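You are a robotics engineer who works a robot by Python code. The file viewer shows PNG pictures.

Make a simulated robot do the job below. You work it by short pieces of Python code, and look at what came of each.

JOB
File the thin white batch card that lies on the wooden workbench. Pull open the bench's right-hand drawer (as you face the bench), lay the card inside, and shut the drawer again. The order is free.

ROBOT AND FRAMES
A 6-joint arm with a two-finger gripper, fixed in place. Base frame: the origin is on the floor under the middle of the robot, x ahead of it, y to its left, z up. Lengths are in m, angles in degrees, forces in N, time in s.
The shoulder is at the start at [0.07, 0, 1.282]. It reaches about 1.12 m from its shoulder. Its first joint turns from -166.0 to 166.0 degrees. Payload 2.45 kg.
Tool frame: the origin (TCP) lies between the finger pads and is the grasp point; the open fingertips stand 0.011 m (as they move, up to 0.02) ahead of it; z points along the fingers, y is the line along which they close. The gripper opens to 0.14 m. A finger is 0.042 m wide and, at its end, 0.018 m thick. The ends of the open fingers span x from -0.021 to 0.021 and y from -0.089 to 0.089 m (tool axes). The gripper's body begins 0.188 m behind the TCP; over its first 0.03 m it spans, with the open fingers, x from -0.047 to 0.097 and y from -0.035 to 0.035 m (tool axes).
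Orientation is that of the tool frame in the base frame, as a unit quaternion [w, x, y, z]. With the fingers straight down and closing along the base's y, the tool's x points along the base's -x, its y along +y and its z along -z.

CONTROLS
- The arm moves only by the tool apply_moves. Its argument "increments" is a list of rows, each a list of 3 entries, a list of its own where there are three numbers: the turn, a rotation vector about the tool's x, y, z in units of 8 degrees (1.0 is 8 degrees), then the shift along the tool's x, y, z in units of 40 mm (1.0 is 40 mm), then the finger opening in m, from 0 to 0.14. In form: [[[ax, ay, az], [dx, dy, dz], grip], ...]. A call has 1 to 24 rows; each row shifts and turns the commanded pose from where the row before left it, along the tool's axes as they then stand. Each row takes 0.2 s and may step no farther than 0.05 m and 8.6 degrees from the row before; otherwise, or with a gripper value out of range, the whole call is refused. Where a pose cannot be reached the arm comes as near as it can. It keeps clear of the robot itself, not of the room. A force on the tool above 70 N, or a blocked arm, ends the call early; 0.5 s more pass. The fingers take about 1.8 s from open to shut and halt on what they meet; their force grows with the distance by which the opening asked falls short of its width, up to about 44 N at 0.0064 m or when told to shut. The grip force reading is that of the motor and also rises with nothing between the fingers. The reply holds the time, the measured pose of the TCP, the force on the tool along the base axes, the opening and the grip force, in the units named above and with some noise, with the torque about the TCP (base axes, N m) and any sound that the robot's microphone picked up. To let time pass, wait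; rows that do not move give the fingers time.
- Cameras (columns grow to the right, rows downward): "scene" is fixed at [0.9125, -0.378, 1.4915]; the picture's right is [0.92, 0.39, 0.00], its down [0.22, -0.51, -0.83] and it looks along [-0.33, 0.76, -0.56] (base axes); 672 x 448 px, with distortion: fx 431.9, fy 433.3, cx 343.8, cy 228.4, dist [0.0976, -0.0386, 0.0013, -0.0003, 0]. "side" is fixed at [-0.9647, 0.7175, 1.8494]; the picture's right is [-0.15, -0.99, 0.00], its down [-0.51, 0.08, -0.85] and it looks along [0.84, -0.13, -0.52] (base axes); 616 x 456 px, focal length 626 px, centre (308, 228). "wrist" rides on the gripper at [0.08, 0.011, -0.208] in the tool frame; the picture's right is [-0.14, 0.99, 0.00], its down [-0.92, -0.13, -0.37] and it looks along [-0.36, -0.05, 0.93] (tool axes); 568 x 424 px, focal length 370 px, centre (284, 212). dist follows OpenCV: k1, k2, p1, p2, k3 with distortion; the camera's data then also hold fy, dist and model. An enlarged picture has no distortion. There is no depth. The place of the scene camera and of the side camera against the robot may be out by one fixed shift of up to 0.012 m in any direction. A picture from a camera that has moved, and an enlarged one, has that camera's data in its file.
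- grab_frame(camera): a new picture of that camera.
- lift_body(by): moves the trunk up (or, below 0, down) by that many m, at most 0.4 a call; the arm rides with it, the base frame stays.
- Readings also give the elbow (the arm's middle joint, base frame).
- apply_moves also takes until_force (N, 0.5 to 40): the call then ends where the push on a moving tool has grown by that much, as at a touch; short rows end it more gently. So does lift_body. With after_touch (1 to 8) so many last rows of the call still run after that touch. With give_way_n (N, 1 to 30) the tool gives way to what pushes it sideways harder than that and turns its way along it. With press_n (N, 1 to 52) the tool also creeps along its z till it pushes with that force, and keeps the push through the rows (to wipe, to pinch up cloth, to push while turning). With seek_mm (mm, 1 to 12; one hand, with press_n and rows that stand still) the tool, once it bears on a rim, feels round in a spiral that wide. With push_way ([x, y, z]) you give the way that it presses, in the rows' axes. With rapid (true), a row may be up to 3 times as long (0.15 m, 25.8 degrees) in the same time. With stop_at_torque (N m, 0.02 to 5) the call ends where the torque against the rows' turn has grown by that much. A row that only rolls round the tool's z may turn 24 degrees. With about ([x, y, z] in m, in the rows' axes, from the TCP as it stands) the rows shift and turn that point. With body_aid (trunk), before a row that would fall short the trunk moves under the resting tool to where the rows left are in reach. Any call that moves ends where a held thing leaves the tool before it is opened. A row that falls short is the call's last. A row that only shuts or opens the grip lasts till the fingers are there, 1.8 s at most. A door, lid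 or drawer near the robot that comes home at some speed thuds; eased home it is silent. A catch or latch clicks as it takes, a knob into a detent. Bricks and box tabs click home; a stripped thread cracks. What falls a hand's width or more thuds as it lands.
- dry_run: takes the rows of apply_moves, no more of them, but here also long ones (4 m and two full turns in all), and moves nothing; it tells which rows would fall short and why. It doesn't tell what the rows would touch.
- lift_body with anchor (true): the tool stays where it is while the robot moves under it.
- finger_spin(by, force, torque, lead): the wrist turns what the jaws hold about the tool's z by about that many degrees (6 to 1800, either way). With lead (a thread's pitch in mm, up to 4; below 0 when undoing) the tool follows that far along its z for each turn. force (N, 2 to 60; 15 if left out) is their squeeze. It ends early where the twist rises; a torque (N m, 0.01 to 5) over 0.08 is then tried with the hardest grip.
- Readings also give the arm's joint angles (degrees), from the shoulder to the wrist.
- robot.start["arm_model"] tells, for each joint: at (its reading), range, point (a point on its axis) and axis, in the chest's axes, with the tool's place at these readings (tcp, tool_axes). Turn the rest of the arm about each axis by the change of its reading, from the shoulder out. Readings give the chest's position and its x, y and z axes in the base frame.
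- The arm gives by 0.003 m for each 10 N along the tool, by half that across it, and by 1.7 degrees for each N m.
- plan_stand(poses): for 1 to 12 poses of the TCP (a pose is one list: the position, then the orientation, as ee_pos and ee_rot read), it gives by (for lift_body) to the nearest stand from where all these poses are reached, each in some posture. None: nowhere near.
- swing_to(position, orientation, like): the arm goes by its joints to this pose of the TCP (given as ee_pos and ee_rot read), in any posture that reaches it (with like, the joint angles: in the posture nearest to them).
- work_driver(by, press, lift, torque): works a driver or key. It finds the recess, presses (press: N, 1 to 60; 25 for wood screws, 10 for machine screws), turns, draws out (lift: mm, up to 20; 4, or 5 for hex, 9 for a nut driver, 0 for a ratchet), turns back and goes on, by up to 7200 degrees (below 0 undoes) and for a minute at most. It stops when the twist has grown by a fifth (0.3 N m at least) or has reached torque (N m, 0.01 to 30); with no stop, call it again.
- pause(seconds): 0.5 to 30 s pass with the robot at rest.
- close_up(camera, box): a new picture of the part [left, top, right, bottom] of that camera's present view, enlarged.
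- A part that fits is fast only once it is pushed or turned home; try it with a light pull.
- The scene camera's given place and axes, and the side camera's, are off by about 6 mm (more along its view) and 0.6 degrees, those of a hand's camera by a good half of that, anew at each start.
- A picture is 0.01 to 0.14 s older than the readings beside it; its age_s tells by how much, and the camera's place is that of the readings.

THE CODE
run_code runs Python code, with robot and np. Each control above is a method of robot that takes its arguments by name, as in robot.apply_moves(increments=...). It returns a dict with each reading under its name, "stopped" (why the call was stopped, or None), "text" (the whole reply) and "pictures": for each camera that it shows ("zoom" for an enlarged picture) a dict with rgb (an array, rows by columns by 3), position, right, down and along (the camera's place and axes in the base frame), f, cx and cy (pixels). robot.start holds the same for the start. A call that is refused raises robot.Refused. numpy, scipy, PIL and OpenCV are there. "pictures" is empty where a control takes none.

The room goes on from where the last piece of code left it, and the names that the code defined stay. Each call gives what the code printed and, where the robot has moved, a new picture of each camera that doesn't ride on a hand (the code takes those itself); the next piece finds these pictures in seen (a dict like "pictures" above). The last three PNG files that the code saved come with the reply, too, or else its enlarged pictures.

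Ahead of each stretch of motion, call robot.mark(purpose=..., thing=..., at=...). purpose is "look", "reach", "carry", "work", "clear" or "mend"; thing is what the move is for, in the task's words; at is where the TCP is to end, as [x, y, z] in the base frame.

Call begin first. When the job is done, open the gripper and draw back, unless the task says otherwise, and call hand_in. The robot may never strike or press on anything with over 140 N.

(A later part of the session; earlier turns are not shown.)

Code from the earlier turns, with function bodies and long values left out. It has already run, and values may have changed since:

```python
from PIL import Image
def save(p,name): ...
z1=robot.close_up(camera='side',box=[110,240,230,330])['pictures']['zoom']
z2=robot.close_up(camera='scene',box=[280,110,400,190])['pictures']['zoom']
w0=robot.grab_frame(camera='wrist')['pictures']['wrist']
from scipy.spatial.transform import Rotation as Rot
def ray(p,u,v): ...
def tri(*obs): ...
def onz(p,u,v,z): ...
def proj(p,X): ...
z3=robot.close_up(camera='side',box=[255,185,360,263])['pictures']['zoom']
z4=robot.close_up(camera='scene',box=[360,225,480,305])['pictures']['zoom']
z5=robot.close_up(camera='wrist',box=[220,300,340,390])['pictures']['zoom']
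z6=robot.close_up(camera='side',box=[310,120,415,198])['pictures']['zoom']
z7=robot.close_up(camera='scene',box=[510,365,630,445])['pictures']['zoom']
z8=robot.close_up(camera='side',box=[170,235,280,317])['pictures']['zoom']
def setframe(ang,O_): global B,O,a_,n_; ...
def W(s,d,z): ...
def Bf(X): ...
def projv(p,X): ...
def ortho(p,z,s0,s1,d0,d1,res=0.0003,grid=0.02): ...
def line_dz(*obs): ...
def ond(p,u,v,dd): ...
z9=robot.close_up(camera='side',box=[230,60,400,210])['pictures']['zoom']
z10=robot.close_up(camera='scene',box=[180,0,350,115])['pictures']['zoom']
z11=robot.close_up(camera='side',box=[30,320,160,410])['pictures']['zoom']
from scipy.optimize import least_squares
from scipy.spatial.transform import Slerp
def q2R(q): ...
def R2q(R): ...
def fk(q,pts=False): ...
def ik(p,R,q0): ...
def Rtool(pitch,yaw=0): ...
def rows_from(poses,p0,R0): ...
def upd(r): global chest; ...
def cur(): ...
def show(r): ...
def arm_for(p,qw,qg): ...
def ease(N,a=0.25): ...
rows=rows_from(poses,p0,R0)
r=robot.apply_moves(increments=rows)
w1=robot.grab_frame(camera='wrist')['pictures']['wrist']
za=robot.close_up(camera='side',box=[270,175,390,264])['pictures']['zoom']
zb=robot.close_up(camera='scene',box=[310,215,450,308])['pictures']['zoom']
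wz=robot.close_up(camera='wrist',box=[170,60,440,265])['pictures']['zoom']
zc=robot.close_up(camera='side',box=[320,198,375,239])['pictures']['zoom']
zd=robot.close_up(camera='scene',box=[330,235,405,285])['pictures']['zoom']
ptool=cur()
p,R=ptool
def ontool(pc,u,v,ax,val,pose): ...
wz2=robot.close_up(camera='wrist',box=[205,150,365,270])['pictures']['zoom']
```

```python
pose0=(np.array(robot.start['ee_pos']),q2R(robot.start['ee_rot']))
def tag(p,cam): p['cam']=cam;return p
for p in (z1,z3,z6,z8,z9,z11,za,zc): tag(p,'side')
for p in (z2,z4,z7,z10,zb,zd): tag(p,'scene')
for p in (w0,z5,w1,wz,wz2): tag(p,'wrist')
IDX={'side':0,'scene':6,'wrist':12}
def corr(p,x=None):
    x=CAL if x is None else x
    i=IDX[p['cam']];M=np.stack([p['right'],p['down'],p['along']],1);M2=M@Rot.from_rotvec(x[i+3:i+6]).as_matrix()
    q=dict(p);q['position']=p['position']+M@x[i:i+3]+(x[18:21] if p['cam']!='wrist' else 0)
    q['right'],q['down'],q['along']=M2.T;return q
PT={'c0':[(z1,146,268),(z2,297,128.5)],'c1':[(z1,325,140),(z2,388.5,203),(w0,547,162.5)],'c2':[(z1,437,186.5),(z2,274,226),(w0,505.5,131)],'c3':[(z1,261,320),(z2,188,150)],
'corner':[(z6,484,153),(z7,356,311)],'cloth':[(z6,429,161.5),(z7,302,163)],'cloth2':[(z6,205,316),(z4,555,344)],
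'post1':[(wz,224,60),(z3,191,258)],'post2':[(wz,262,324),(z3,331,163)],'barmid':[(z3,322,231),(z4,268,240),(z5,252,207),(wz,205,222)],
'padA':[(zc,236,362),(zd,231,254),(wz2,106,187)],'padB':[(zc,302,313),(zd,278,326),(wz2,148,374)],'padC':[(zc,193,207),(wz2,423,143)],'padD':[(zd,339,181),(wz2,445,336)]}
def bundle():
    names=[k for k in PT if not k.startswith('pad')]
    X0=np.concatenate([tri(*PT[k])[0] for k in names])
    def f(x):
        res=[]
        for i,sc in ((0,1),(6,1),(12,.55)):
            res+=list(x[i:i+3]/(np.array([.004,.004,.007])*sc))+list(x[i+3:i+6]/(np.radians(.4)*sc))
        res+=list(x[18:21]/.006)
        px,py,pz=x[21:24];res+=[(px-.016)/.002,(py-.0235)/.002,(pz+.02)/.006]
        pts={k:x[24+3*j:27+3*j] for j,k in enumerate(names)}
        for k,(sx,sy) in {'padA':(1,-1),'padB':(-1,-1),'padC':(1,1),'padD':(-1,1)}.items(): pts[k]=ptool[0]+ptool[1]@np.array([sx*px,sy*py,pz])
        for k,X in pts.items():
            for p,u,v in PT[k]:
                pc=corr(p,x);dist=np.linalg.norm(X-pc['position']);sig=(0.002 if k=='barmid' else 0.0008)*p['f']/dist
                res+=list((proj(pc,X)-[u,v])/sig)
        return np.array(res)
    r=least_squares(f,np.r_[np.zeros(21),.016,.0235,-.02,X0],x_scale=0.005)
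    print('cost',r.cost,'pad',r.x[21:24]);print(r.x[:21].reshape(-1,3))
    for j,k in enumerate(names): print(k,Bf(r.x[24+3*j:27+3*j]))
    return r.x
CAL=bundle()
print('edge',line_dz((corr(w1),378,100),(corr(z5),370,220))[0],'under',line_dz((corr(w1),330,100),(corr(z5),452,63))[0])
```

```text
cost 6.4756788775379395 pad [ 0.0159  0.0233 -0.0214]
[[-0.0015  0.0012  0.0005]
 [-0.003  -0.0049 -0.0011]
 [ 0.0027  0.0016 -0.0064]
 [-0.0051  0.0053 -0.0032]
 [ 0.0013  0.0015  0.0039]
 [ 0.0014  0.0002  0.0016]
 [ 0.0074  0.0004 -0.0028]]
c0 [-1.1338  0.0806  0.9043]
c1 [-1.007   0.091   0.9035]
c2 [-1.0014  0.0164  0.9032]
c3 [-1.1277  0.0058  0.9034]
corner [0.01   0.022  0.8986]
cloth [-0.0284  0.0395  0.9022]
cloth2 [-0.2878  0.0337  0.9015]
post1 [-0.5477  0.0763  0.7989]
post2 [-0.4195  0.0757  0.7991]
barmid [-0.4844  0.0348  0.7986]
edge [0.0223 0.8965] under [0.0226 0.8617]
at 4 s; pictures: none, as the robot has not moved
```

```python
def line(pa,Ra,pb,Rb,ga,gb,N,a=0.3):
    sl=Slerp([0,1],Rot.from_matrix([Ra,Rb]))
    return [(pa+(pb-pa)*s,sl(min(1,s)).as_matrix(),ga+(gb-ga)*s) for s in ease(N,a)]
p0,R0=cur();ph=W(-.485,.039,.796)
poses=[(p,R,0.036) for p,R,g in line(p0,R0,ph,Rtool(20),.045,.036,7)]
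r=robot.apply_moves(increments=rows_from(poses,p0,R0));show(r)
if r['stopped'] is None and np.linalg.norm(r['contact_force'])<4:
    r=robot.apply_moves(increments=[[[0,0,0],[0,0,0],0.0]]);show(r)
w2=tag(robot.close_up(camera='wrist',box=[150,80,430,290])['pictures']['zoom'],'wrist');save(w2,'w2.png')
save(robot.close_up(camera='side',box=[270,190,360,257])['pictures']['zoom'],'za.png')
```

```text
time_s: 5.9
ee_pos: [0.7484, 0.4617, 0.7944]
ee_rot: [0.221, 0.314, 0.755, 0.532]
contact_force: [0.1, -0.1, 0.1]
ft_torque: [0.0, -0.01, -0.01]
gripper_width: 0.0361
grasp_force: 0.1
joint angles: [-28.2, 85.8, 0.0, 83.8, -18.1, -60.3, 93.4]
elbow: [0.4389, 0.1986, 1.2697]
joints allow a turn about the tool's z of: [70.0, -260.0]
trunk travel left (down, up): [-0.092, 0.138]
chest position: [0.0395, 0.0007, 1.2811]
chest axes: [[1.0, 0.0, 0.0], [0.0, 1.0, 0.0001], [0.0, -0.0001, 1.0]]
bench [-0.4846  0.0392  0.7944] z axis [ 0.0007  0.9417 -0.3366] y axis [0.0006 0.3366 0.9417] F [0.1414 0.0002 0.1   ]
time_s: 7.0
ee_pos: [0.7477, 0.4633, 0.7959]
ee_rot: [0.22, 0.315, 0.754, 0.533]
contact_force: [0.8, 0.6, 2.8]
mean force: [0.26, 0.51, 1.38]
ft_torque: [0.02, 0.02, -0.23]
gripper_width: 0.0074
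grasp_force: 38.6
joint angles: [-28.2, 85.6, 0.0, 83.9, -18.1, -60.3, 93.7]
elbow: [0.4366, 0.196, 1.2767]
joints allow a turn about the tool's z of: [70.0, -260.0]
trunk travel left (down, up): [-0.092, 0.138]
chest position: [0.0393, 0.0007, 1.2812]
chest axes: [[1.0, 0.0, 0.0001], [0.0, 1.0, 0.0001], [-0.0001, -0.0001, 1.0]]
bench [-0.4863  0.0399  0.7959] z axis [ 0.      0.9422 -0.3352] y axis [0.0043 0.3352 0.9421] F [0.1397 0.9902 2.8   ]
at 7 s; pictures: scene, side, w2.png, za.png
```

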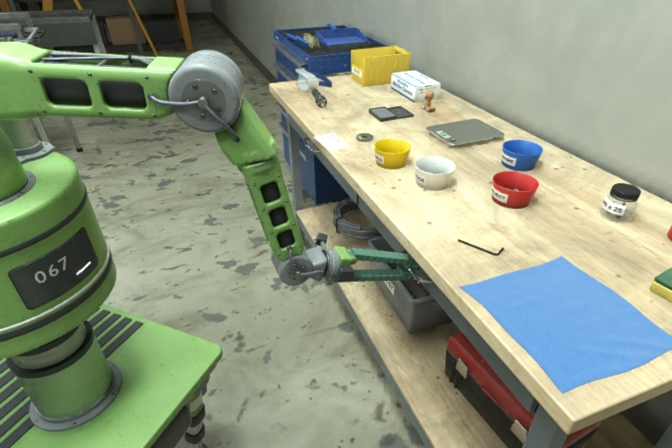

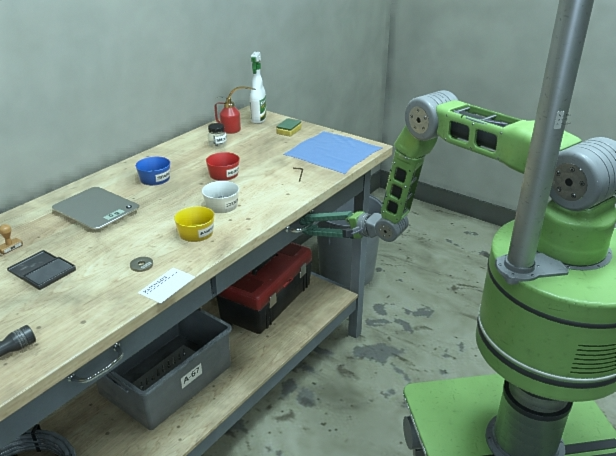

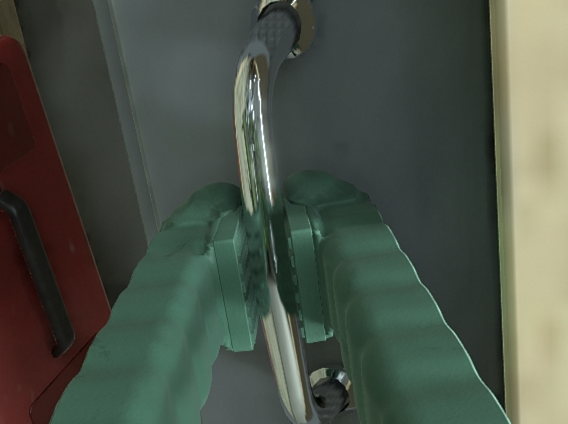

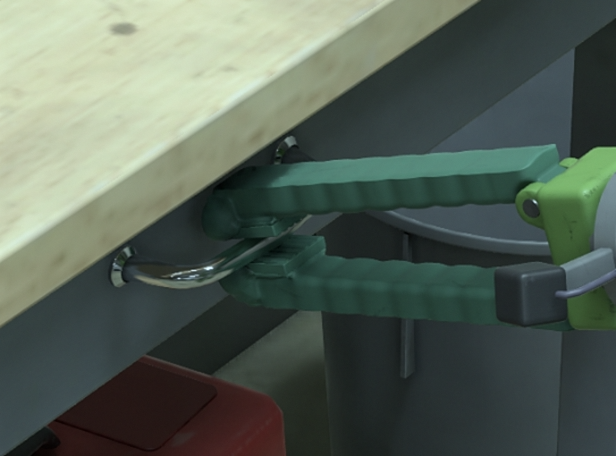

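```python
p_closed,R_closed=cur()
pull=B@np.array([np.sin(np.radians(.3)),-np.cos(np.radians(.3)),0])
robot.mark(purpose='work',thing='right-hand drawer',at=[float(v) for v in p_closed+pull*0.25])
p0,R0=cur()
r=robot.apply_moves(increments=rows_from(line(p0,R0,p0+pull*0.18,R0,0,0,14),p0,R0),give_way_n=10);show(r)
w3=tag(robot.grab_frame(camera='wrist')['pictures']['wrist'],'wrist');save(w3,'w3.png')
```

```text
time_s: 10.2
ee_pos: [0.6224, 0.3348, 0.7961]
ee_rot: [0.218, 0.315, 0.753, 0.534]
contact_force: [1.6, 5.3, 2.4]
ft_torque: [0.05, 0.07, -0.58]
gripper_width: 0.0074
grasp_force: 43.7
joint angles: [-20.0, 84.0, 0.0, 110.5, -23.6, -83.8, 84.3]
elbow: [0.4654, 0.1442, 1.2853]
joints allow a turn about the tool's z of: [80.0, -250.0]
trunk travel left (down, up): [-0.092, 0.138]
chest position: [0.0395, 0.001, 1.2812]
chest axes: [[1.0, 0.0, 0.0], [0.0, 1.0, -0.0002], [0.0, 0.0002, 1.0]]
bench [-0.4837 -0.1396  0.7961] z axis [-0.0032  0.9426 -0.3339] y axis [0.0075 0.3339 0.9426] F [-2.6248  4.8745  2.4   ]
at 10 s; pictures: scene, side, w3.png
```

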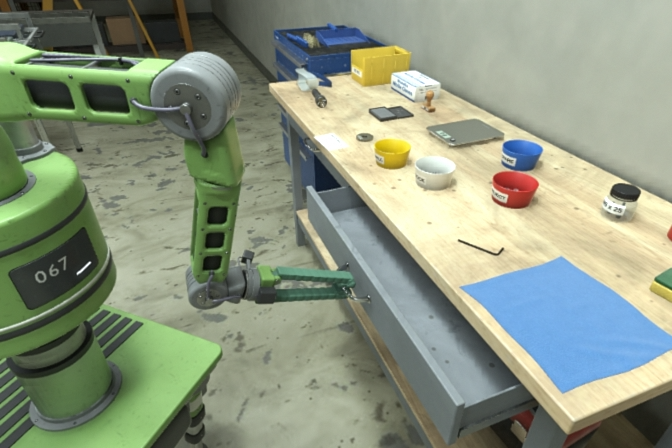

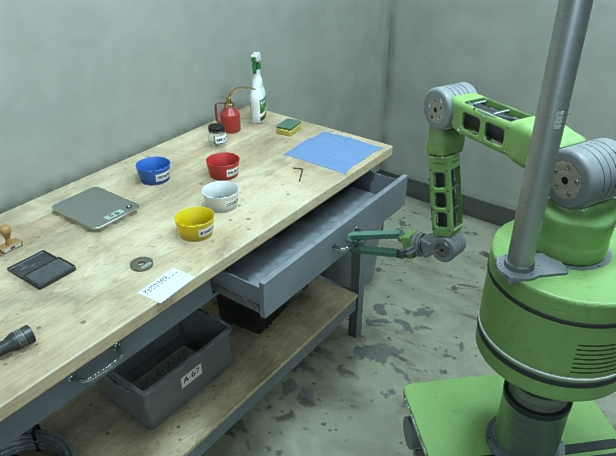

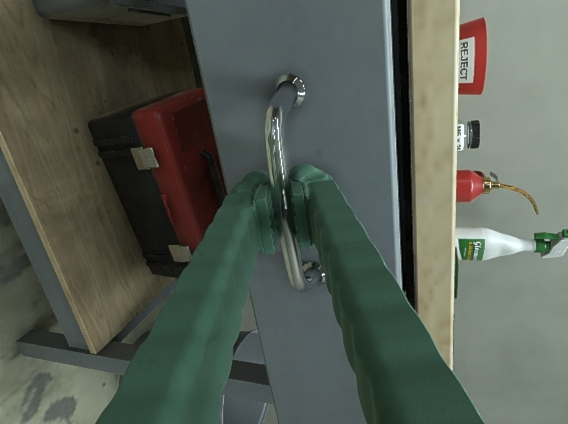

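```python
p0,R0=cur()
test=[(p0+pull*.08,R0,0),(p0+pull*.08-R0[:,2]*.045,R0,.04),(W(-.6,-.28,.88),Rtool(18),.05),(W(-.9,-.26,.92),Rtool(14),.05),(W(-1.065,-.08,.9),Rtool(10),.05)]
t=robot.dry_run(increments=rows_from(test,p0,R0))['text'];print(t)
if t.startswith('every'):
    r=robot.apply_moves(increments=rows_from(line(p0,R0,p0+pull*0.08,R0,0,0,8),p0,R0),give_way_n=10,until_force=20);show(r)
za=tag(robot.close_up(camera='side',box=[195,240,325,336])['pictures']['zoom'],'side');save(za,'za.png')
zb=tag(robot.close_up(camera='scene',box=[265,175,385,255])['pictures']['zoom'],'scene');save(zb,'zb.png')
ze=tag(robot.close_up(camera='side',box=[335,160,445,241])['pictures']['zoom'],'side');save(ze,'ze.png')
```

```text
would fall short: row 4, 5 (row 4: the arm would meet the robot's body; short by 0.304 m and 4.0 degrees; no clear posture reaches the last pose from here; it does with the tool turned by [-12.0, 18.0, 21.0] degrees about the base axes; with body_aid the robot looks for a place from which the rows are in reach)
at 10 s; pictures: scene, side, za.png, zb.png, ze.png
```

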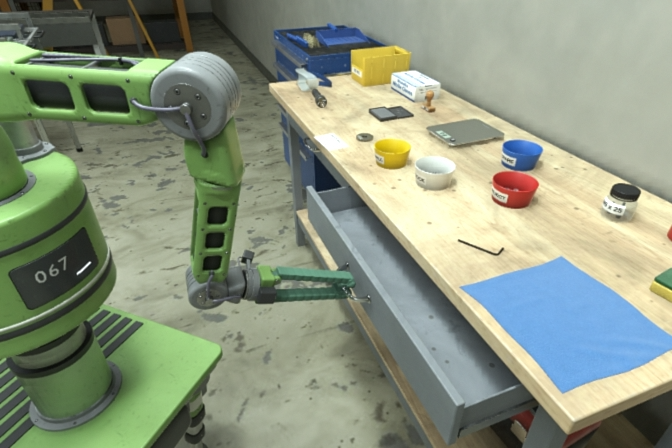

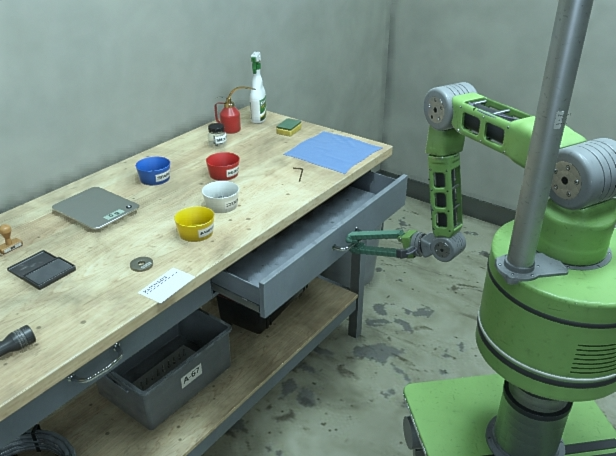

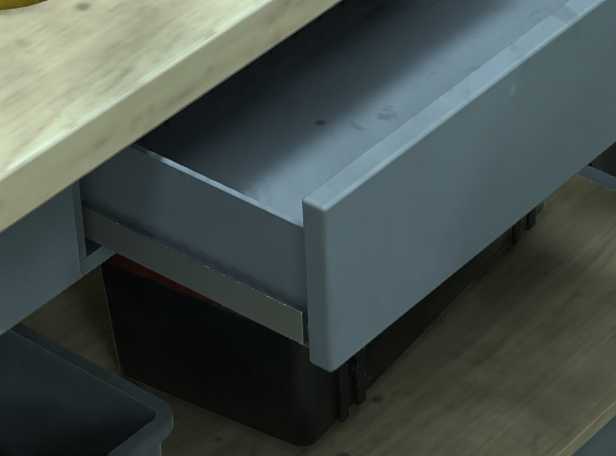

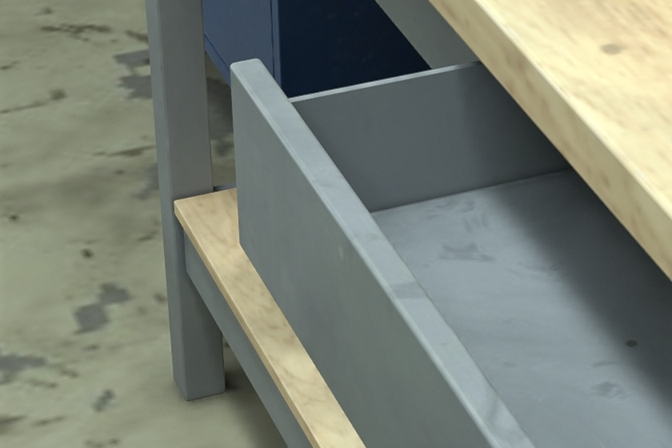

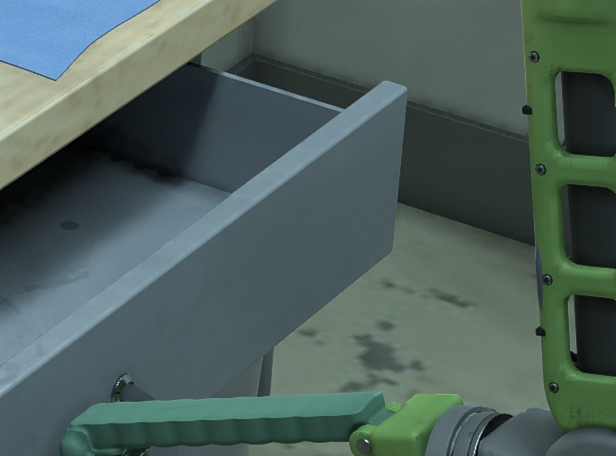

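```python
for nm,a,b in [('front top outer',(325,209),(231,64)),('front top inner',(303,200),(259,60)),('front bottom',(331,371),(240,245)),('floor spot',(320,123),(631,343)),('floor smudge',(387,114),(606,389))]:
    x,e=tri((corr(za),*a),(corr(zb),*b));print(nm,Bf(x),e)
p0,R0=cur()
test=[(p0+pull*.08,R0,0),(p0+pull*.08-R0[:,2]*.04,R0,.04),(W(-.52,-.25,.9),Rtool(20),.05),(W(-.62,-.19,.95),Rtool(20),.05),(W(-.75,-.14,.95),Rtool(18),.05),(W(-.92,-.11,.94),Rtool(14),.05),(W(-1.065,-.06,.9),Rtool(10),.05),(W(-1.065,0.03,.87),Rtool(10),.05),(W(-1.065,-0.01,.9),Rtool(0),.05)]
print(robot.dry_run(increments=rows_from(test,p0,R0))['text'])
```

```text
front top outer [-0.8763 -0.1032  0.8581] [0.0003, 0.0003]
front top inner [-0.8764 -0.0873  0.8573] [0.0003, 0.0003]
front bottom [-0.8764 -0.1026  0.7417] [0.0009, 0.0009]
floor spot [-0.6977  0.0565  0.7494] [0.0001, 0.0001]
floor smudge [-0.6651  0.027   0.7498] [0.0005, 0.0005]
would fall short: row 7, 8, 9 (row 7: the arm would meet the robot's body; short by 0.146 m and 4.0 degrees; no clear posture reaches the last pose from here; it does with the tool turned by [0.0, 0.0, 15.0] degrees about the base axes; with body_aid the robot looks for a place from which the rows are in reach)
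at 10 s; pictures: scene, side
```

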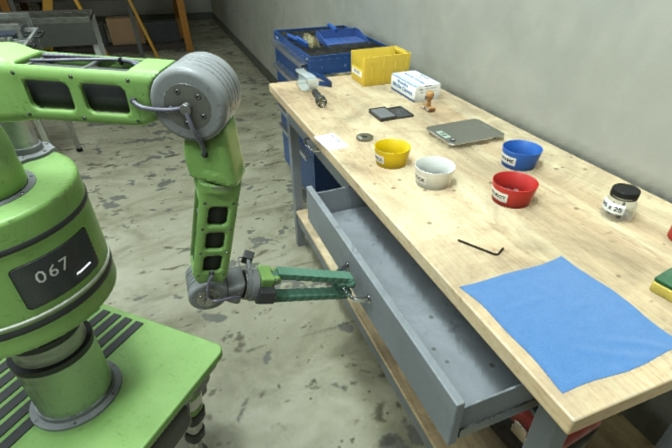

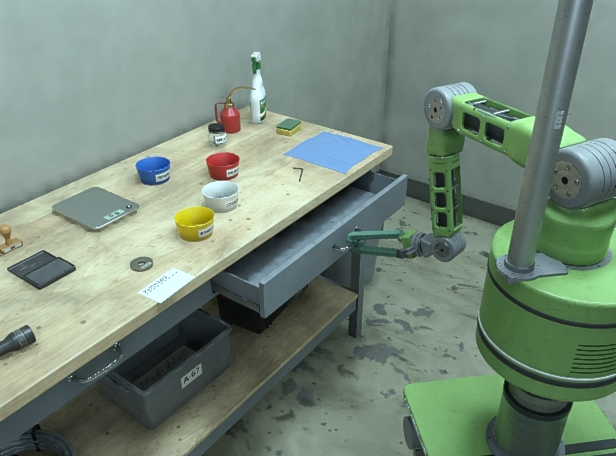

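```python
base=test[:6]
for s in (-1.065,-1.04):
  for yaw in (10,15,20,25,30):
    out=[]
    for (d,z,pi) in ((-.06,.9,10),(-0.012,.9,0),(0.04,.88,10)):
        t=robot.dry_run(increments=rows_from(base[:5]+[(W(-.92,-.11,.94),Rtool(14,yaw),.05),(W(s,d,z),Rtool(pi,yaw),.05)],p0,R0))['text']
        q,_=ik(W(s,d,z),Rtool(pi,yaw),[-70,80,0,80,20,-60,80])
        out.append((t[:5],round(q[0],1)))
    print(s,yaw,out)
```

```text
-1.065 10 [('would', np.float64(-88.1)), ('would', np.float64(-85.1)), ('every', np.float64(-81.8))]
-1.065 15 [('would', np.float64(-85.6)), ('every', np.float64(-82.6)), ('every', np.float64(-79.5))]
-1.065 20 [('every', np.float64(-82.8)), ('every', np.float64(-79.9)), ('every', np.float64(-77.0))]
-1.065 25 [('every', np.float64(-79.8)), ('every', np.float64(-77.1)), ('every', np.float64(-74.4))]
-1.065 30 [('every', np.float64(-76.8)), ('every', np.float64(-74.2)), ('every', np.float64(-71.7))]
-1.04 10 [('would', np.float64(-86.2)), ('every', np.float64(-83.2)), ('every', np.float64(-79.9))]
-1.04 15 [('every', np.float64(-83.5)), ('every', np.float64(-80.6)), ('every', np.float64(-77.5))]
-1.04 20 [('every', np.float64(-80.6)), ('every', np.float64(-77.7)), ('every', np.float64(-74.9))]
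-1.04 25 [('every', np.float64(-77.5)), ('every', np.float64(-74.8)), ('every', np.float64(-72.2))]
-1.04 30 [('every', np.float64(-74.3)), ('every', np.float64(-71.8)), ('every', np.float64(-69.5))]
at 10 s; pictures: scene, side
```

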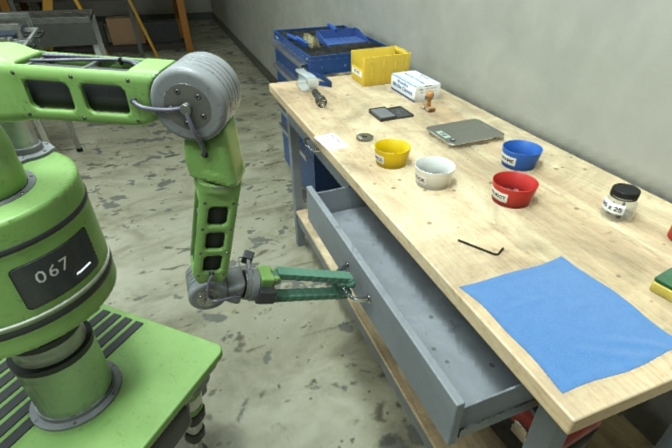

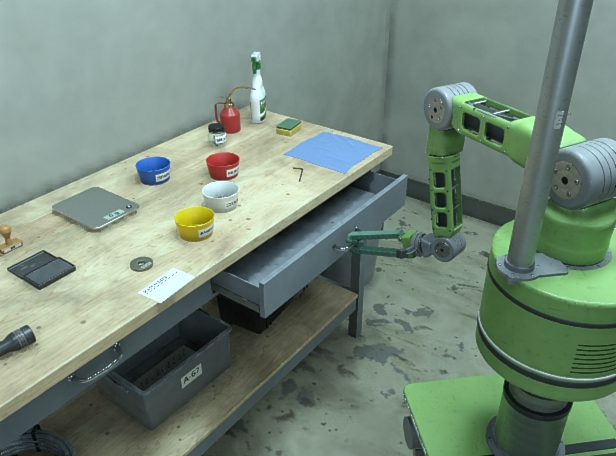

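```python
p0,R0=cur()
r=robot.apply_moves(increments=rows_from(line(p0,R0,p0+pull*0.08,R0,0,0,8),p0,R0),give_way_n=10,until_force=20);show(r)
p_open,R_open=cur()
w3=tag(robot.close_up(camera='wrist',box=[150,80,430,290])['pictures']['zoom'],'wrist');save(w3,'w3.png')
```

```text
time_s: 14.1
ee_pos: [0.5647, 0.2806, 0.7977]
ee_rot: [0.218, 0.315, 0.753, 0.534]
contact_force: [2.0, 8.4, 2.3]
ft_torque: [0.35, 0.19, 0.33]
gripper_width: 0.0074
grasp_force: 43.8
joint angles: [-13.3, 86.4, 0.0, 118.9, -29.7, -92.3, 77.5]
elbow: [0.4764, 0.0953, 1.2661]
joints allow a turn about the tool's z of: [90.0, -240.0]
trunk travel left (down, up): [-0.092, 0.138]
chest position: [0.0395, 0.0012, 1.2811]
chest axes: [[1.0, 0.0, 0.0], [0.0, 1.0, -0.0003], [0.0, 0.0003, 1.0]]
bench [-0.486  -0.2187  0.7977] z axis [-0.0032  0.9426 -0.3339] y axis [0.0075 0.3339 0.9426] F [-4.5383  7.346   2.3   ]
at 14 s; pictures: scene, side, w3.png
```

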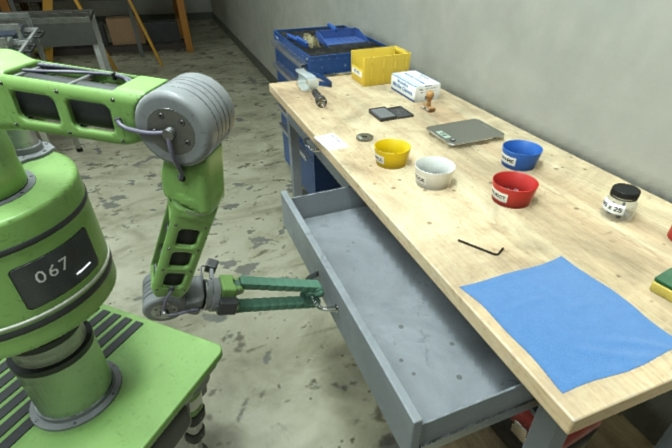

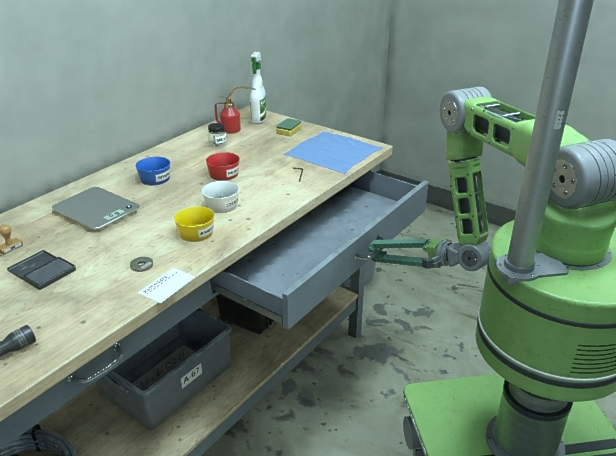

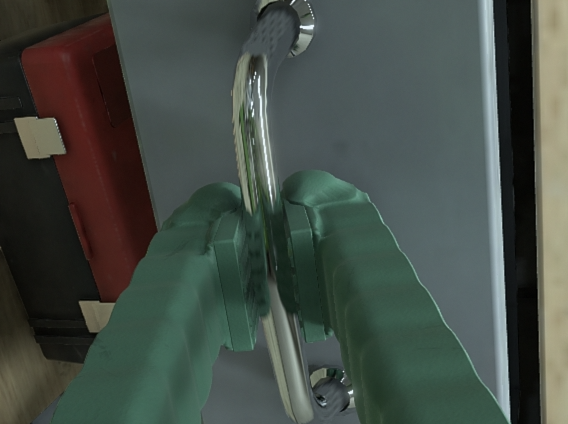

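```python
from scipy.interpolate import PchipInterpolator
def py_of(R):
    z=B.T@R[:,2];return np.degrees(-np.arcsin(z[2])),np.degrees(np.arctan2(-z[0],z[1]))
def spline(wps,N,g0,a=0.25,start=None):
    p0,R0=start or cur();P=np.array([list(Bf(p0))+list(py_of(R0))+[g0]]+[list(w) for w in wps])
    dl=np.sqrt((np.diff(P[:,:3],axis=0)**2).sum(1)+(np.diff(P[:,3:5],axis=0)**2).sum(1)*0.003**2);u=np.r_[0,np.cumsum(dl)];u/=u[-1]
    f=PchipInterpolator(u,P)
    return [(W(*v[:3]),Rtool(v[3],v[4]),float(np.clip(v[5],0,.14))) for v in f(ease(N,a))]
def chk(rows): print('max step',max(np.linalg.norm(r[0])*8 for r in rows),max(np.linalg.norm(r[1])*.04 for r in rows))
def fl(v): return [float(x) for x in v]
p0,R0=cur()
pr=p0-R0[:,2]*.04
rel=[(p0,R0,.036)]+line(p0,R0,pr,R0,.036,.036,3)
wps=[(-.50,-.255,.885,20,0,.04),(-.56,-.215,.945,20,2,.045),(-.75,-.14,.955,17,9,.065),(-.93,-.09,.945,13,16,.075),(-1.015,-.06,.905,10,17,.075),(-1.04,-.03,.882,10,17,.075)]
tr=spline(wps,22,.036,start=(pr,R0));chk(rows_from(tr,pr,R0))
t=robot.dry_run(increments=rows_from(rel[-1:]+tr,p0,R0))['text'];print(t)
if t.startswith('every'):
    robot.mark(purpose='clear',thing="right-hand drawer's handle",at=fl(pr))
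    r=robot.apply_moves(increments=rows_from(rel,p0,R0));show(r)
    if r['stopped'] is None:
        robot.mark(purpose='reach',thing='batch card',at=fl(W(-1.06,.04,.867)))
        r=robot.apply_moves(increments=rows_from(spline(wps,22,.036),*cur()));show(r)
        w4=tag(robot.grab_frame(camera='wrist')['pictures']['wrist'],'wrist');save(w4,'w4.png')
        za=tag(robot.close_up(camera='side',box=[125,250,235,331])['pictures']['zoom'],'side');save(za,'za.png')
        zb=tag(robot.close_up(camera='scene',box=[255,115,365,188])['pictures']['zoom'],'scene');save(zb,'zb.png')
```

```text
max step 2.0676043546612215 0.046806060053363664
every row is in reach
time_s: 16.4
ee_pos: [0.5394, 0.2515, 0.8099]
ee_rot: [0.219, 0.313, 0.756, 0.531]
contact_force: [1.1, -0.1, -0.1]
ft_torque: [0.0, 0.03, 0.02]
gripper_width: 0.0358
grasp_force: 0.1
joint angles: [-8.4, 86.0, 0.0, 124.2, -34.3, -94.9, 72.5]
elbow: [0.4838, 0.0593, 1.2716]
joints allow a turn about the tool's z of: [100.0, -240.0]
trunk travel left (down, up): [-0.092, 0.138]
chest position: [0.0396, 0.0007, 1.2811]
chest axes: [[1.0, 0.0, -0.0001], [0.0, 1.0, 0.0001], [0.0001, -0.0001, 1.0]]
bench [-0.4833 -0.2572  0.8099] z axis [-0.0032  0.9405 -0.3398] y axis [0.0002 0.3398 0.9405] F [ 0.8473  0.7086 -0.1   ]
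time_s: 21.2
ee_pos: [0.3056, 0.8048, 0.8831]
ee_rot: [0.156, 0.186, 0.743, 0.623]
contact_force: [0.4, 0.2, 1.1]
ft_torque: [0.01, 0.01, -0.01]
gripper_width: 0.0752
grasp_force: 0.2
joint angles: [-80.5, 81.2, 0.0, 87.0, 19.7, -68.7, 86.0]
elbow: [0.1389, 0.4121, 1.3067]
joints allow a turn about the tool's z of: [80.0, -250.0]
trunk travel left (down, up): [-0.092, 0.138]
chest position: [0.0396, 0.0009, 1.2811]
chest axes: [[1.0, 0.0, -0.0001], [0.0, 1.0, 0.0], [0.0001, 0.0, 1.0]]
bench [-1.0402 -0.0322  0.8831] z axis [-0.2877  0.9417 -0.1743] y axis [-0.051   0.1667  0.9847] F [0.1407 0.4245 1.1   ]
at 21 s; pictures: scene, side, w4.png, za.png, zb.png
```

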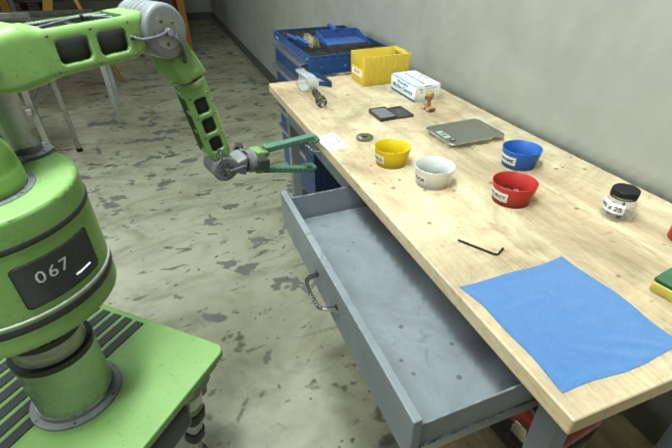

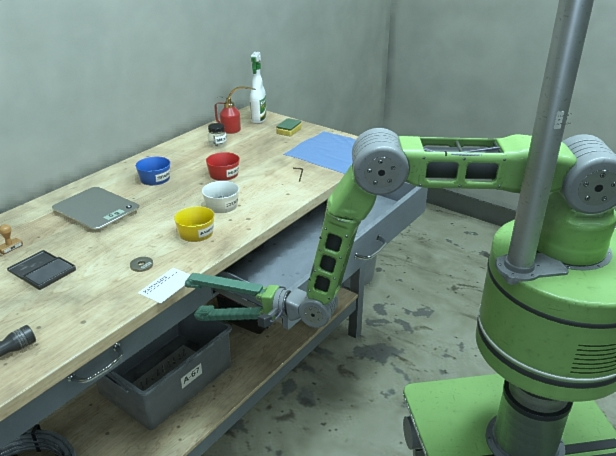

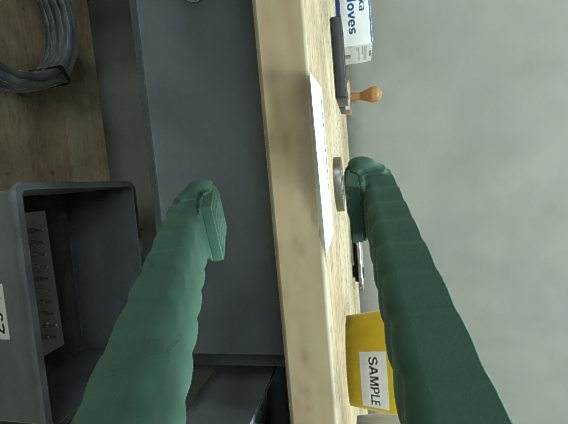

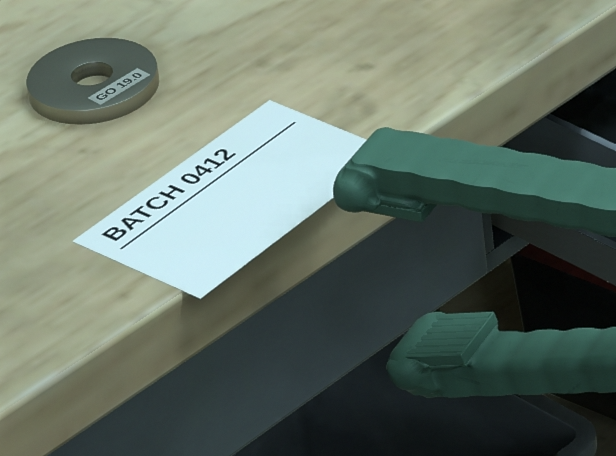

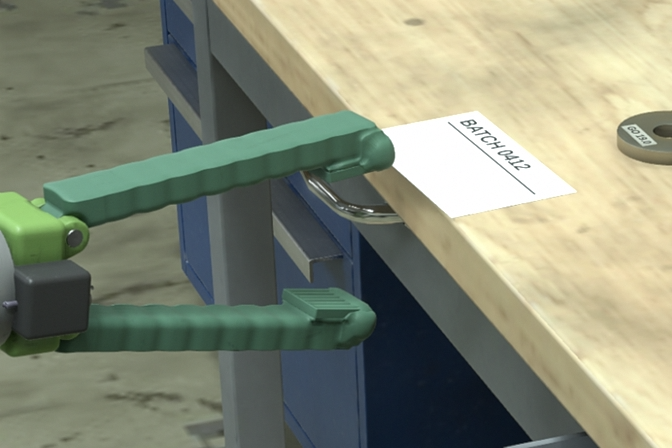

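```python
pose4=cur()
w4z=tag(robot.close_up(camera='wrist',box=[150,62,430,271])['pictures']['zoom'],'wrist')
zf=tag(robot.close_up(camera='side',box=[165,268,240,324])['pictures']['zoom'],'side')
zg=tag(robot.close_up(camera='scene',box=[280,128,352,176])['pictures']['zoom'],'scene')
def save2(p,name,k=2):
    im=Image.fromarray(np.asarray(p['rgb']).astype(np.uint8));im.resize((im.width*k,im.height*k),Image.BICUBIC).save(name)
save2(w4z,'a.png');save2(zf,'b.png');save2(zg,'c.png')
```

```text
at 21 s; pictures: a.png, b.png, c.png
```

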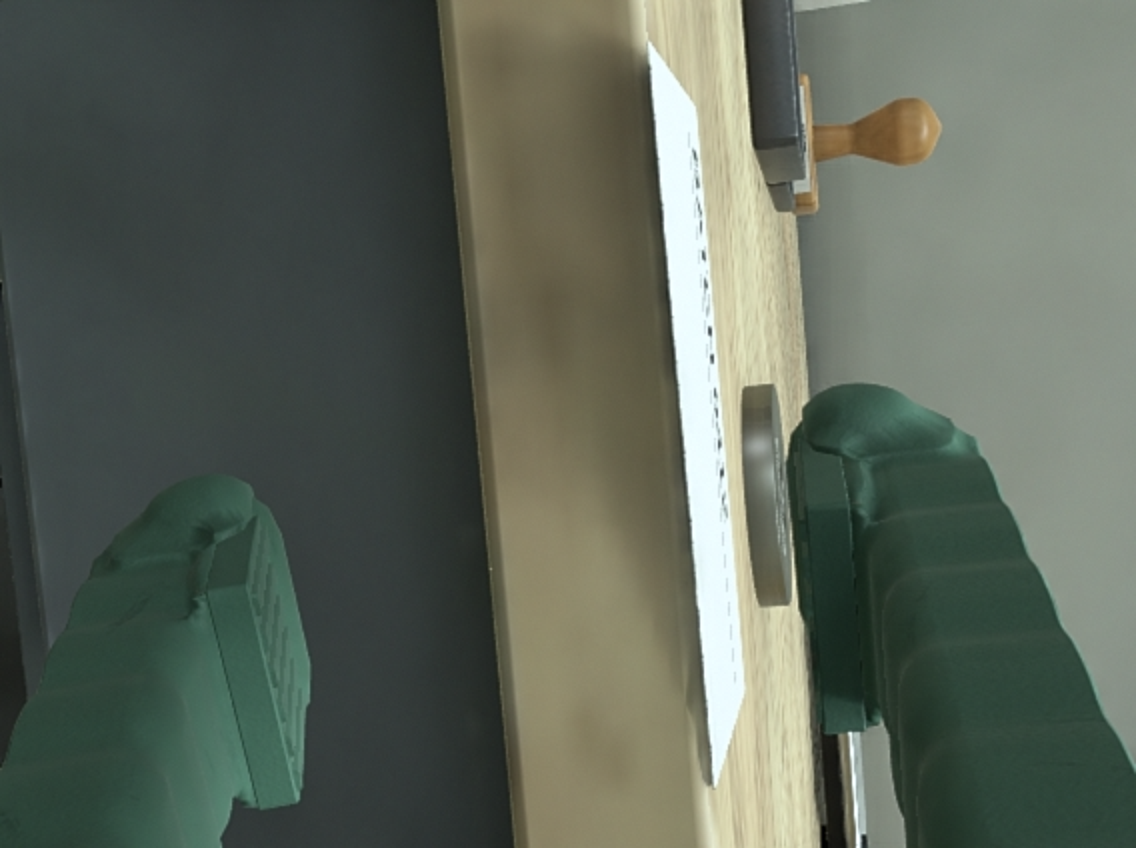

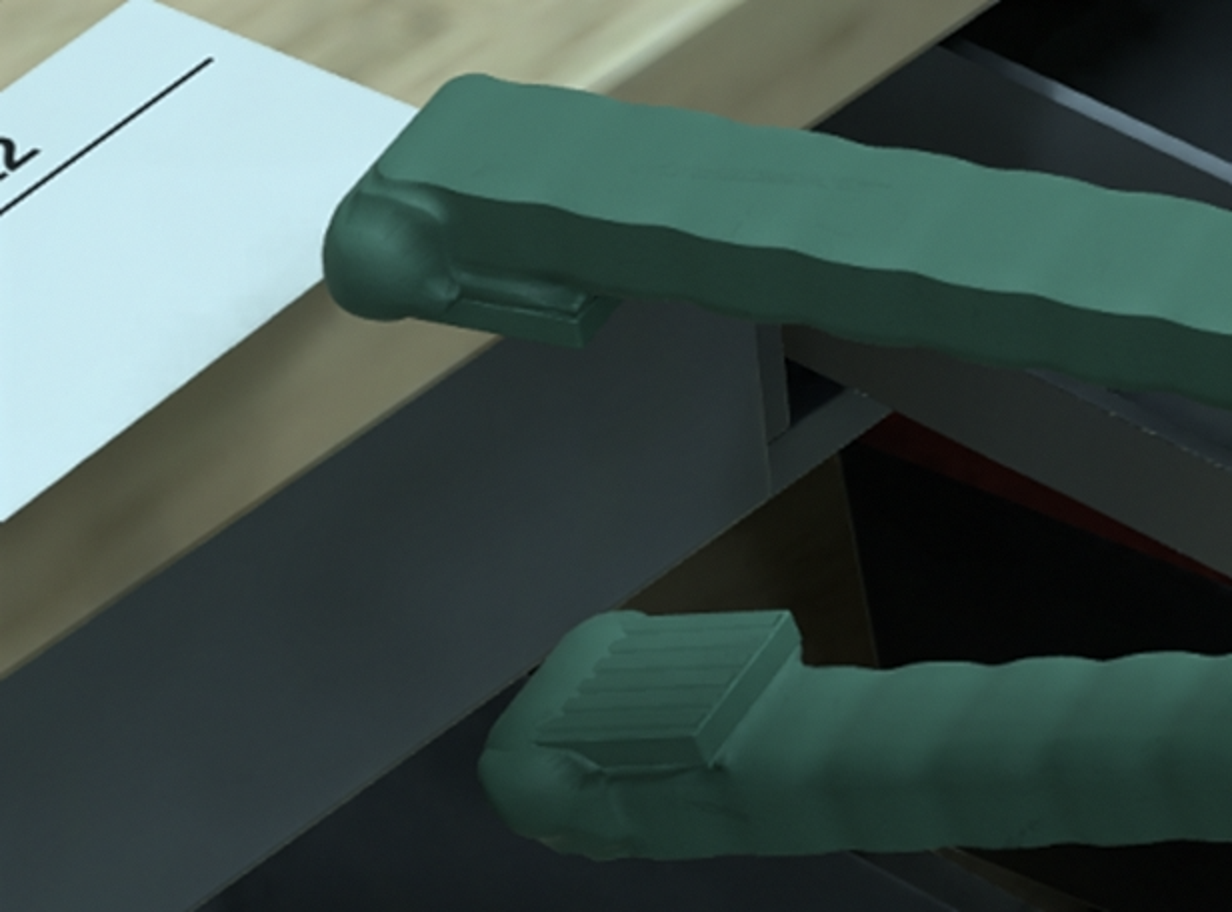

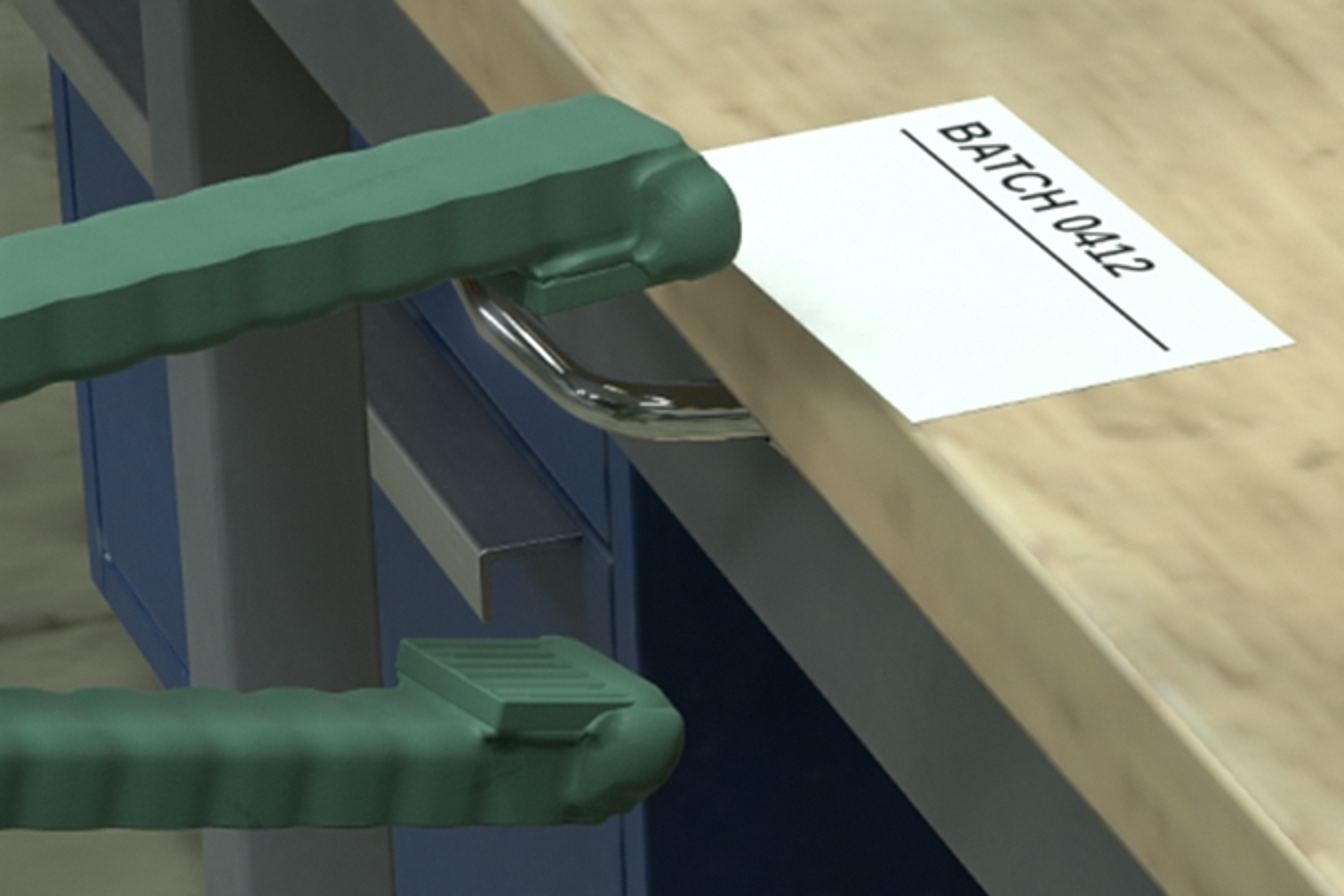

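```python
def h(p,u,v): return (p,u/2-.25,v/2-.25)
PT['c0']+= [h(w4z,696,104),h(zg,991,97)];PT['c1']+=[h(w4z,745,692),h(zg,1295,343)];PT['c2']+=[h(w4z,714,786),h(zg,914,423)];PT['c3']+=[h(w4z,649,42)]
PT['fA']=[h(w4z,246,585),h(zf,696,737),h(zg,406,639)];PT['fB']=[h(w4z,299,802),h(zf,789,611),h(zg,503,704)]
CAL=bundle()
p,R=pose4
def ctri(*obs): return tri(*[(corr(o[0]),o[1],o[2]) for o in obs])
for o in (PT['fA'],PT['fB'],[h(zf,536,743),h(zg,535,638),h(w4z,257,510)],[h(zf,628,617),h(zg,635,704)]):
    x,e=ctri(*o);print('tool',R.T@(x-p),e)
print('upper rear',ontool(corr(zf),583/2,345/2,0,.016,pose4),'front',ontool(corr(zf),418/2,318/2,0,.016,pose4),'tip',ontool(corr(zf),323/2,255/2,0,.012,pose4))
print('under edge',line_dz((corr(w4z),472/2,380/2),(corr(zf),200/2,556/2),(corr(zg),800/2,468/2))[:2])
print('top edge',line_dz((corr(w4z),705/2,830/2),(corr(zf),660/2,40/2),(corr(zg),1000/2,515/2))[:2])
```

```text
cost 10.22131992861552 pad [ 0.0159  0.0233 -0.0204]
[[-0.0021  0.002   0.0022]
 [-0.0024 -0.0033 -0.0042]
 [ 0.0022 -0.0001 -0.0057]
 [-0.0097  0.0074 -0.0023]
 [ 0.0015  0.0009  0.0045]
 [ 0.0001 -0.001   0.0035]
 [ 0.0056  0.0038 -0.0021]]
c0 [-1.1332  0.0833  0.8999]
c1 [-1.0065  0.0932  0.9001]
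c2 [-1.0009  0.0185  0.8998]
c3 [-1.1267  0.0085  0.8995]
corner [0.0086 0.0222 0.8999]
cloth [-0.0297  0.0397  0.9033]
cloth2 [-0.2884  0.0343  0.9017]
post1 [-0.5477  0.0769  0.7983]
post2 [-0.4193  0.0765  0.7984]
barmid [-0.484   0.035   0.7983]
fA [-1.0467 -0.0629  0.8511]
fB [-1.0163 -0.0538  0.8513]
tool [ 0.0151 -0.0362 -0.0214] [0.0, 0.0003, 0.0003]
tool [-0.0165 -0.0361 -0.0217] [0.0004, 0.0003, 0.0006]
tool [ 0.0159 -0.0398  0.0078] [0.0006, 0.0005, 0.0004]
tool [-0.0163 -0.0399  0.008 ] [0.0005, 0.0005]
upper rear [ 0.016   0.0365 -0.0227] front [0.016  0.0393 0.0051] tip [0.012  0.0468 0.0218]
under edge (array([0.0197, 0.8619]), array([-0.0002,  0.0007, -0.0005]))
top edge (array([0.0207, 0.8975]), array([ 0.    , -0.0002,  0.0002]))
at 21 s; pictures: none, as the robot has not moved
```

```python
robot.mark(purpose='reach',thing='batch card',at=fl(W(-1.06,.034,.863)))
r=robot.apply_moves(increments=rows_from(spline([(-1.054,.014,.877,12.5,17,.075),(-1.06,.034,.870,13,17,.075)],7,.075),*cur()));show(r)
p0,R0=cur()
if r['stopped'] is None and np.linalg.norm(r['contact_force'])<3:
    tgt=W(-1.06,.034,.860);N=8
    r=robot.apply_moves(increments=rows_from([(p0+(tgt-p0)*(i+1)/N,R0,.075) for i in range(N)],p0,R0),until_force=3);show(r)
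save(robot.close_up(camera='wrist',box=[170,20,500,266])['pictures']['zoom'],'a.png')
za=tag(robot.close_up(camera='side',box=[125,250,235,331])['pictures']['zoom'],'side');save(za,'za.png')
zb=tag(robot.close_up(camera='scene',box=[285,120,365,173])['pictures']['zoom'],'scene');save(zb,'zb.png')
```

```text
time_s: 23.0
ee_pos: [0.3386, 0.8663, 0.8694]
ee_rot: [0.153, 0.191, 0.759, 0.603]
contact_force: [0.4, -0.2, -0.7]
ft_torque: [-0.01, -0.01, -0.01]
gripper_width: 0.0752
grasp_force: 0.1
joint angles: [-78.5, 84.9, 0.0, 72.4, 20.1, -55.4, 82.1]
elbow: [0.1505, 0.4092, 1.2786]
joints allow a turn about the tool's z of: [90.0, -250.0]
trunk travel left (down, up): [-0.092, 0.138]
chest position: [0.0395, 0.0008, 1.2811]
chest axes: [[1.0, 0.0, 0.0], [0.0, 1.0, 0.0], [0.0, 0.0, 1.0]]
bench [-1.0605  0.0346  0.8694] z axis [-0.2806  0.9329 -0.2256] y axis [-0.0669  0.2155  0.9742] F [ 0.424   0.1422 -0.7   ]
time_s: 24.6
ee_pos: [0.3391, 0.8661, 0.8656]
ee_rot: [0.153, 0.191, 0.758, 0.604]
contact_force: [0.0, -0.3, 1.7]
ft_torque: [0.04, 0.0, 0.0]
gripper_width: 0.0752
grasp_force: 1.2
joint angles: [-78.4, 85.4, 0.0, 71.8, 19.9, -55.4, 82.2]
elbow: [0.1548, 0.4092, 1.2763]
joints allow a turn about the tool's z of: [90.0, -250.0]
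trunk travel left (down, up): [-0.092, 0.138]
chest position: [0.0395, 0.0007, 1.2811]
chest axes: [[1.0, 0.0, 0.0], [0.0, 1.0, 0.0001], [0.0, -0.0001, 1.0]]
stopped in row 6: the force on the tool changed by as much as was asked; the commanded pose now lies on the row's line, as far along as the tool got
bench [-1.06    0.0348  0.8656] z axis [-0.2808  0.9335 -0.223 ] y axis [-0.0654  0.2132  0.9748] F [ 0.2125 -0.2118  1.7   ]
at 25 s; pictures: scene, side, a.png, za.png, zb.png
```

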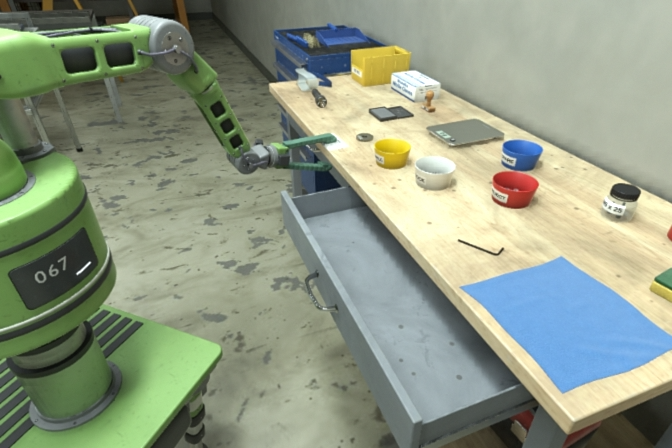

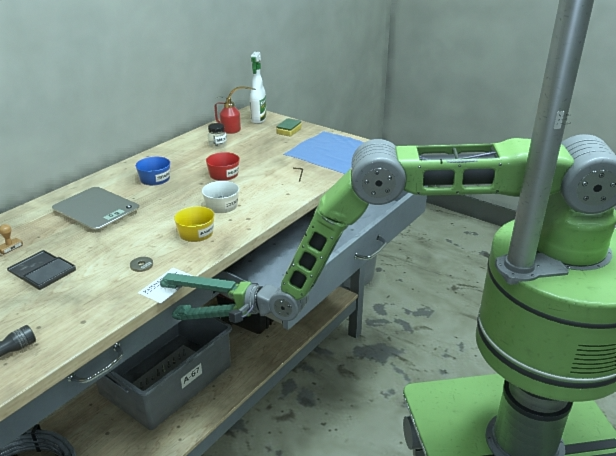

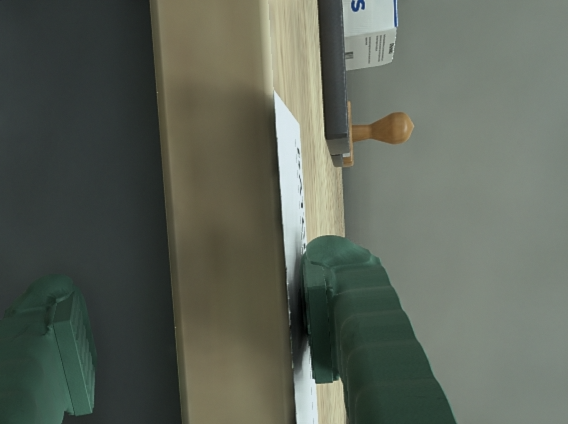

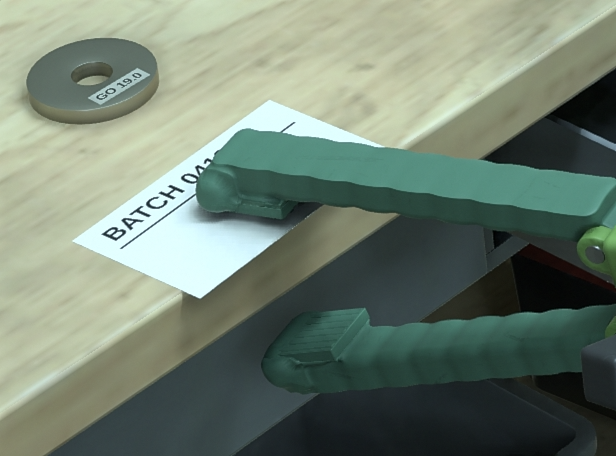

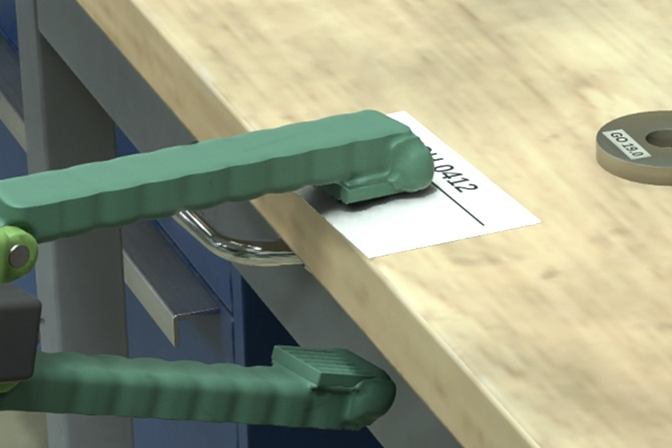

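```python
p0,R0=cur();tgt=p0+B@np.array([0.008,-0.021,0])
robot.mark(purpose='work',thing='batch card',at=fl(tgt))
r=robot.apply_moves(increments=rows_from(line(p0,R0,tgt,R0,.075,.075,8),p0,R0),press_n=4,push_way=fl(R0.T@np.array([0,0,-1.])));show(r)
za=tag(robot.close_up(camera='side',box=[125,250,235,331])['pictures']['zoom'],'side');save(za,'za.png')
zb=tag(robot.close_up(camera='scene',box=[280,112,380,179])['pictures']['zoom'],'scene')
ortho(corr(za),0.900,-1.16,-0.94,-0.05,0.12).save('o1.png');ortho(corr(zb),0.900,-1.16,-0.94,-0.05,0.12).save('o2.png')
```

```text
time_s: 26.5
ee_pos: [0.3321, 0.8468, 0.8653]
ee_rot: [0.153, 0.191, 0.757, 0.605]
contact_force: [0.7, 1.2, 3.6]
ft_torque: [0.05, 0.01, -0.02]
gripper_width: 0.0756
grasp_force: 2.5
joint angles: [-78.8, 84.1, 0.0, 76.5, 19.6, -58.8, 83.4]
elbow: [0.1523, 0.4102, 1.2831]
joints allow a turn about the tool's z of: [80.0, -250.0]
trunk travel left (down, up): [-0.092, 0.138]
chest position: [0.0395, 0.0006, 1.2811]
chest axes: [[1.0, 0.0, 0.0], [0.0, 1.0, 0.0002], [0.0, -0.0002, 1.0]]
bench [-1.0513  0.0162  0.8653] z axis [-0.2811  0.9341 -0.2203] y axis [-0.064   0.2108  0.9754] F [-0.3559  1.3429  3.6   ]
at 26 s; pictures: scene, side, za.png, o1.png, o2.png
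```

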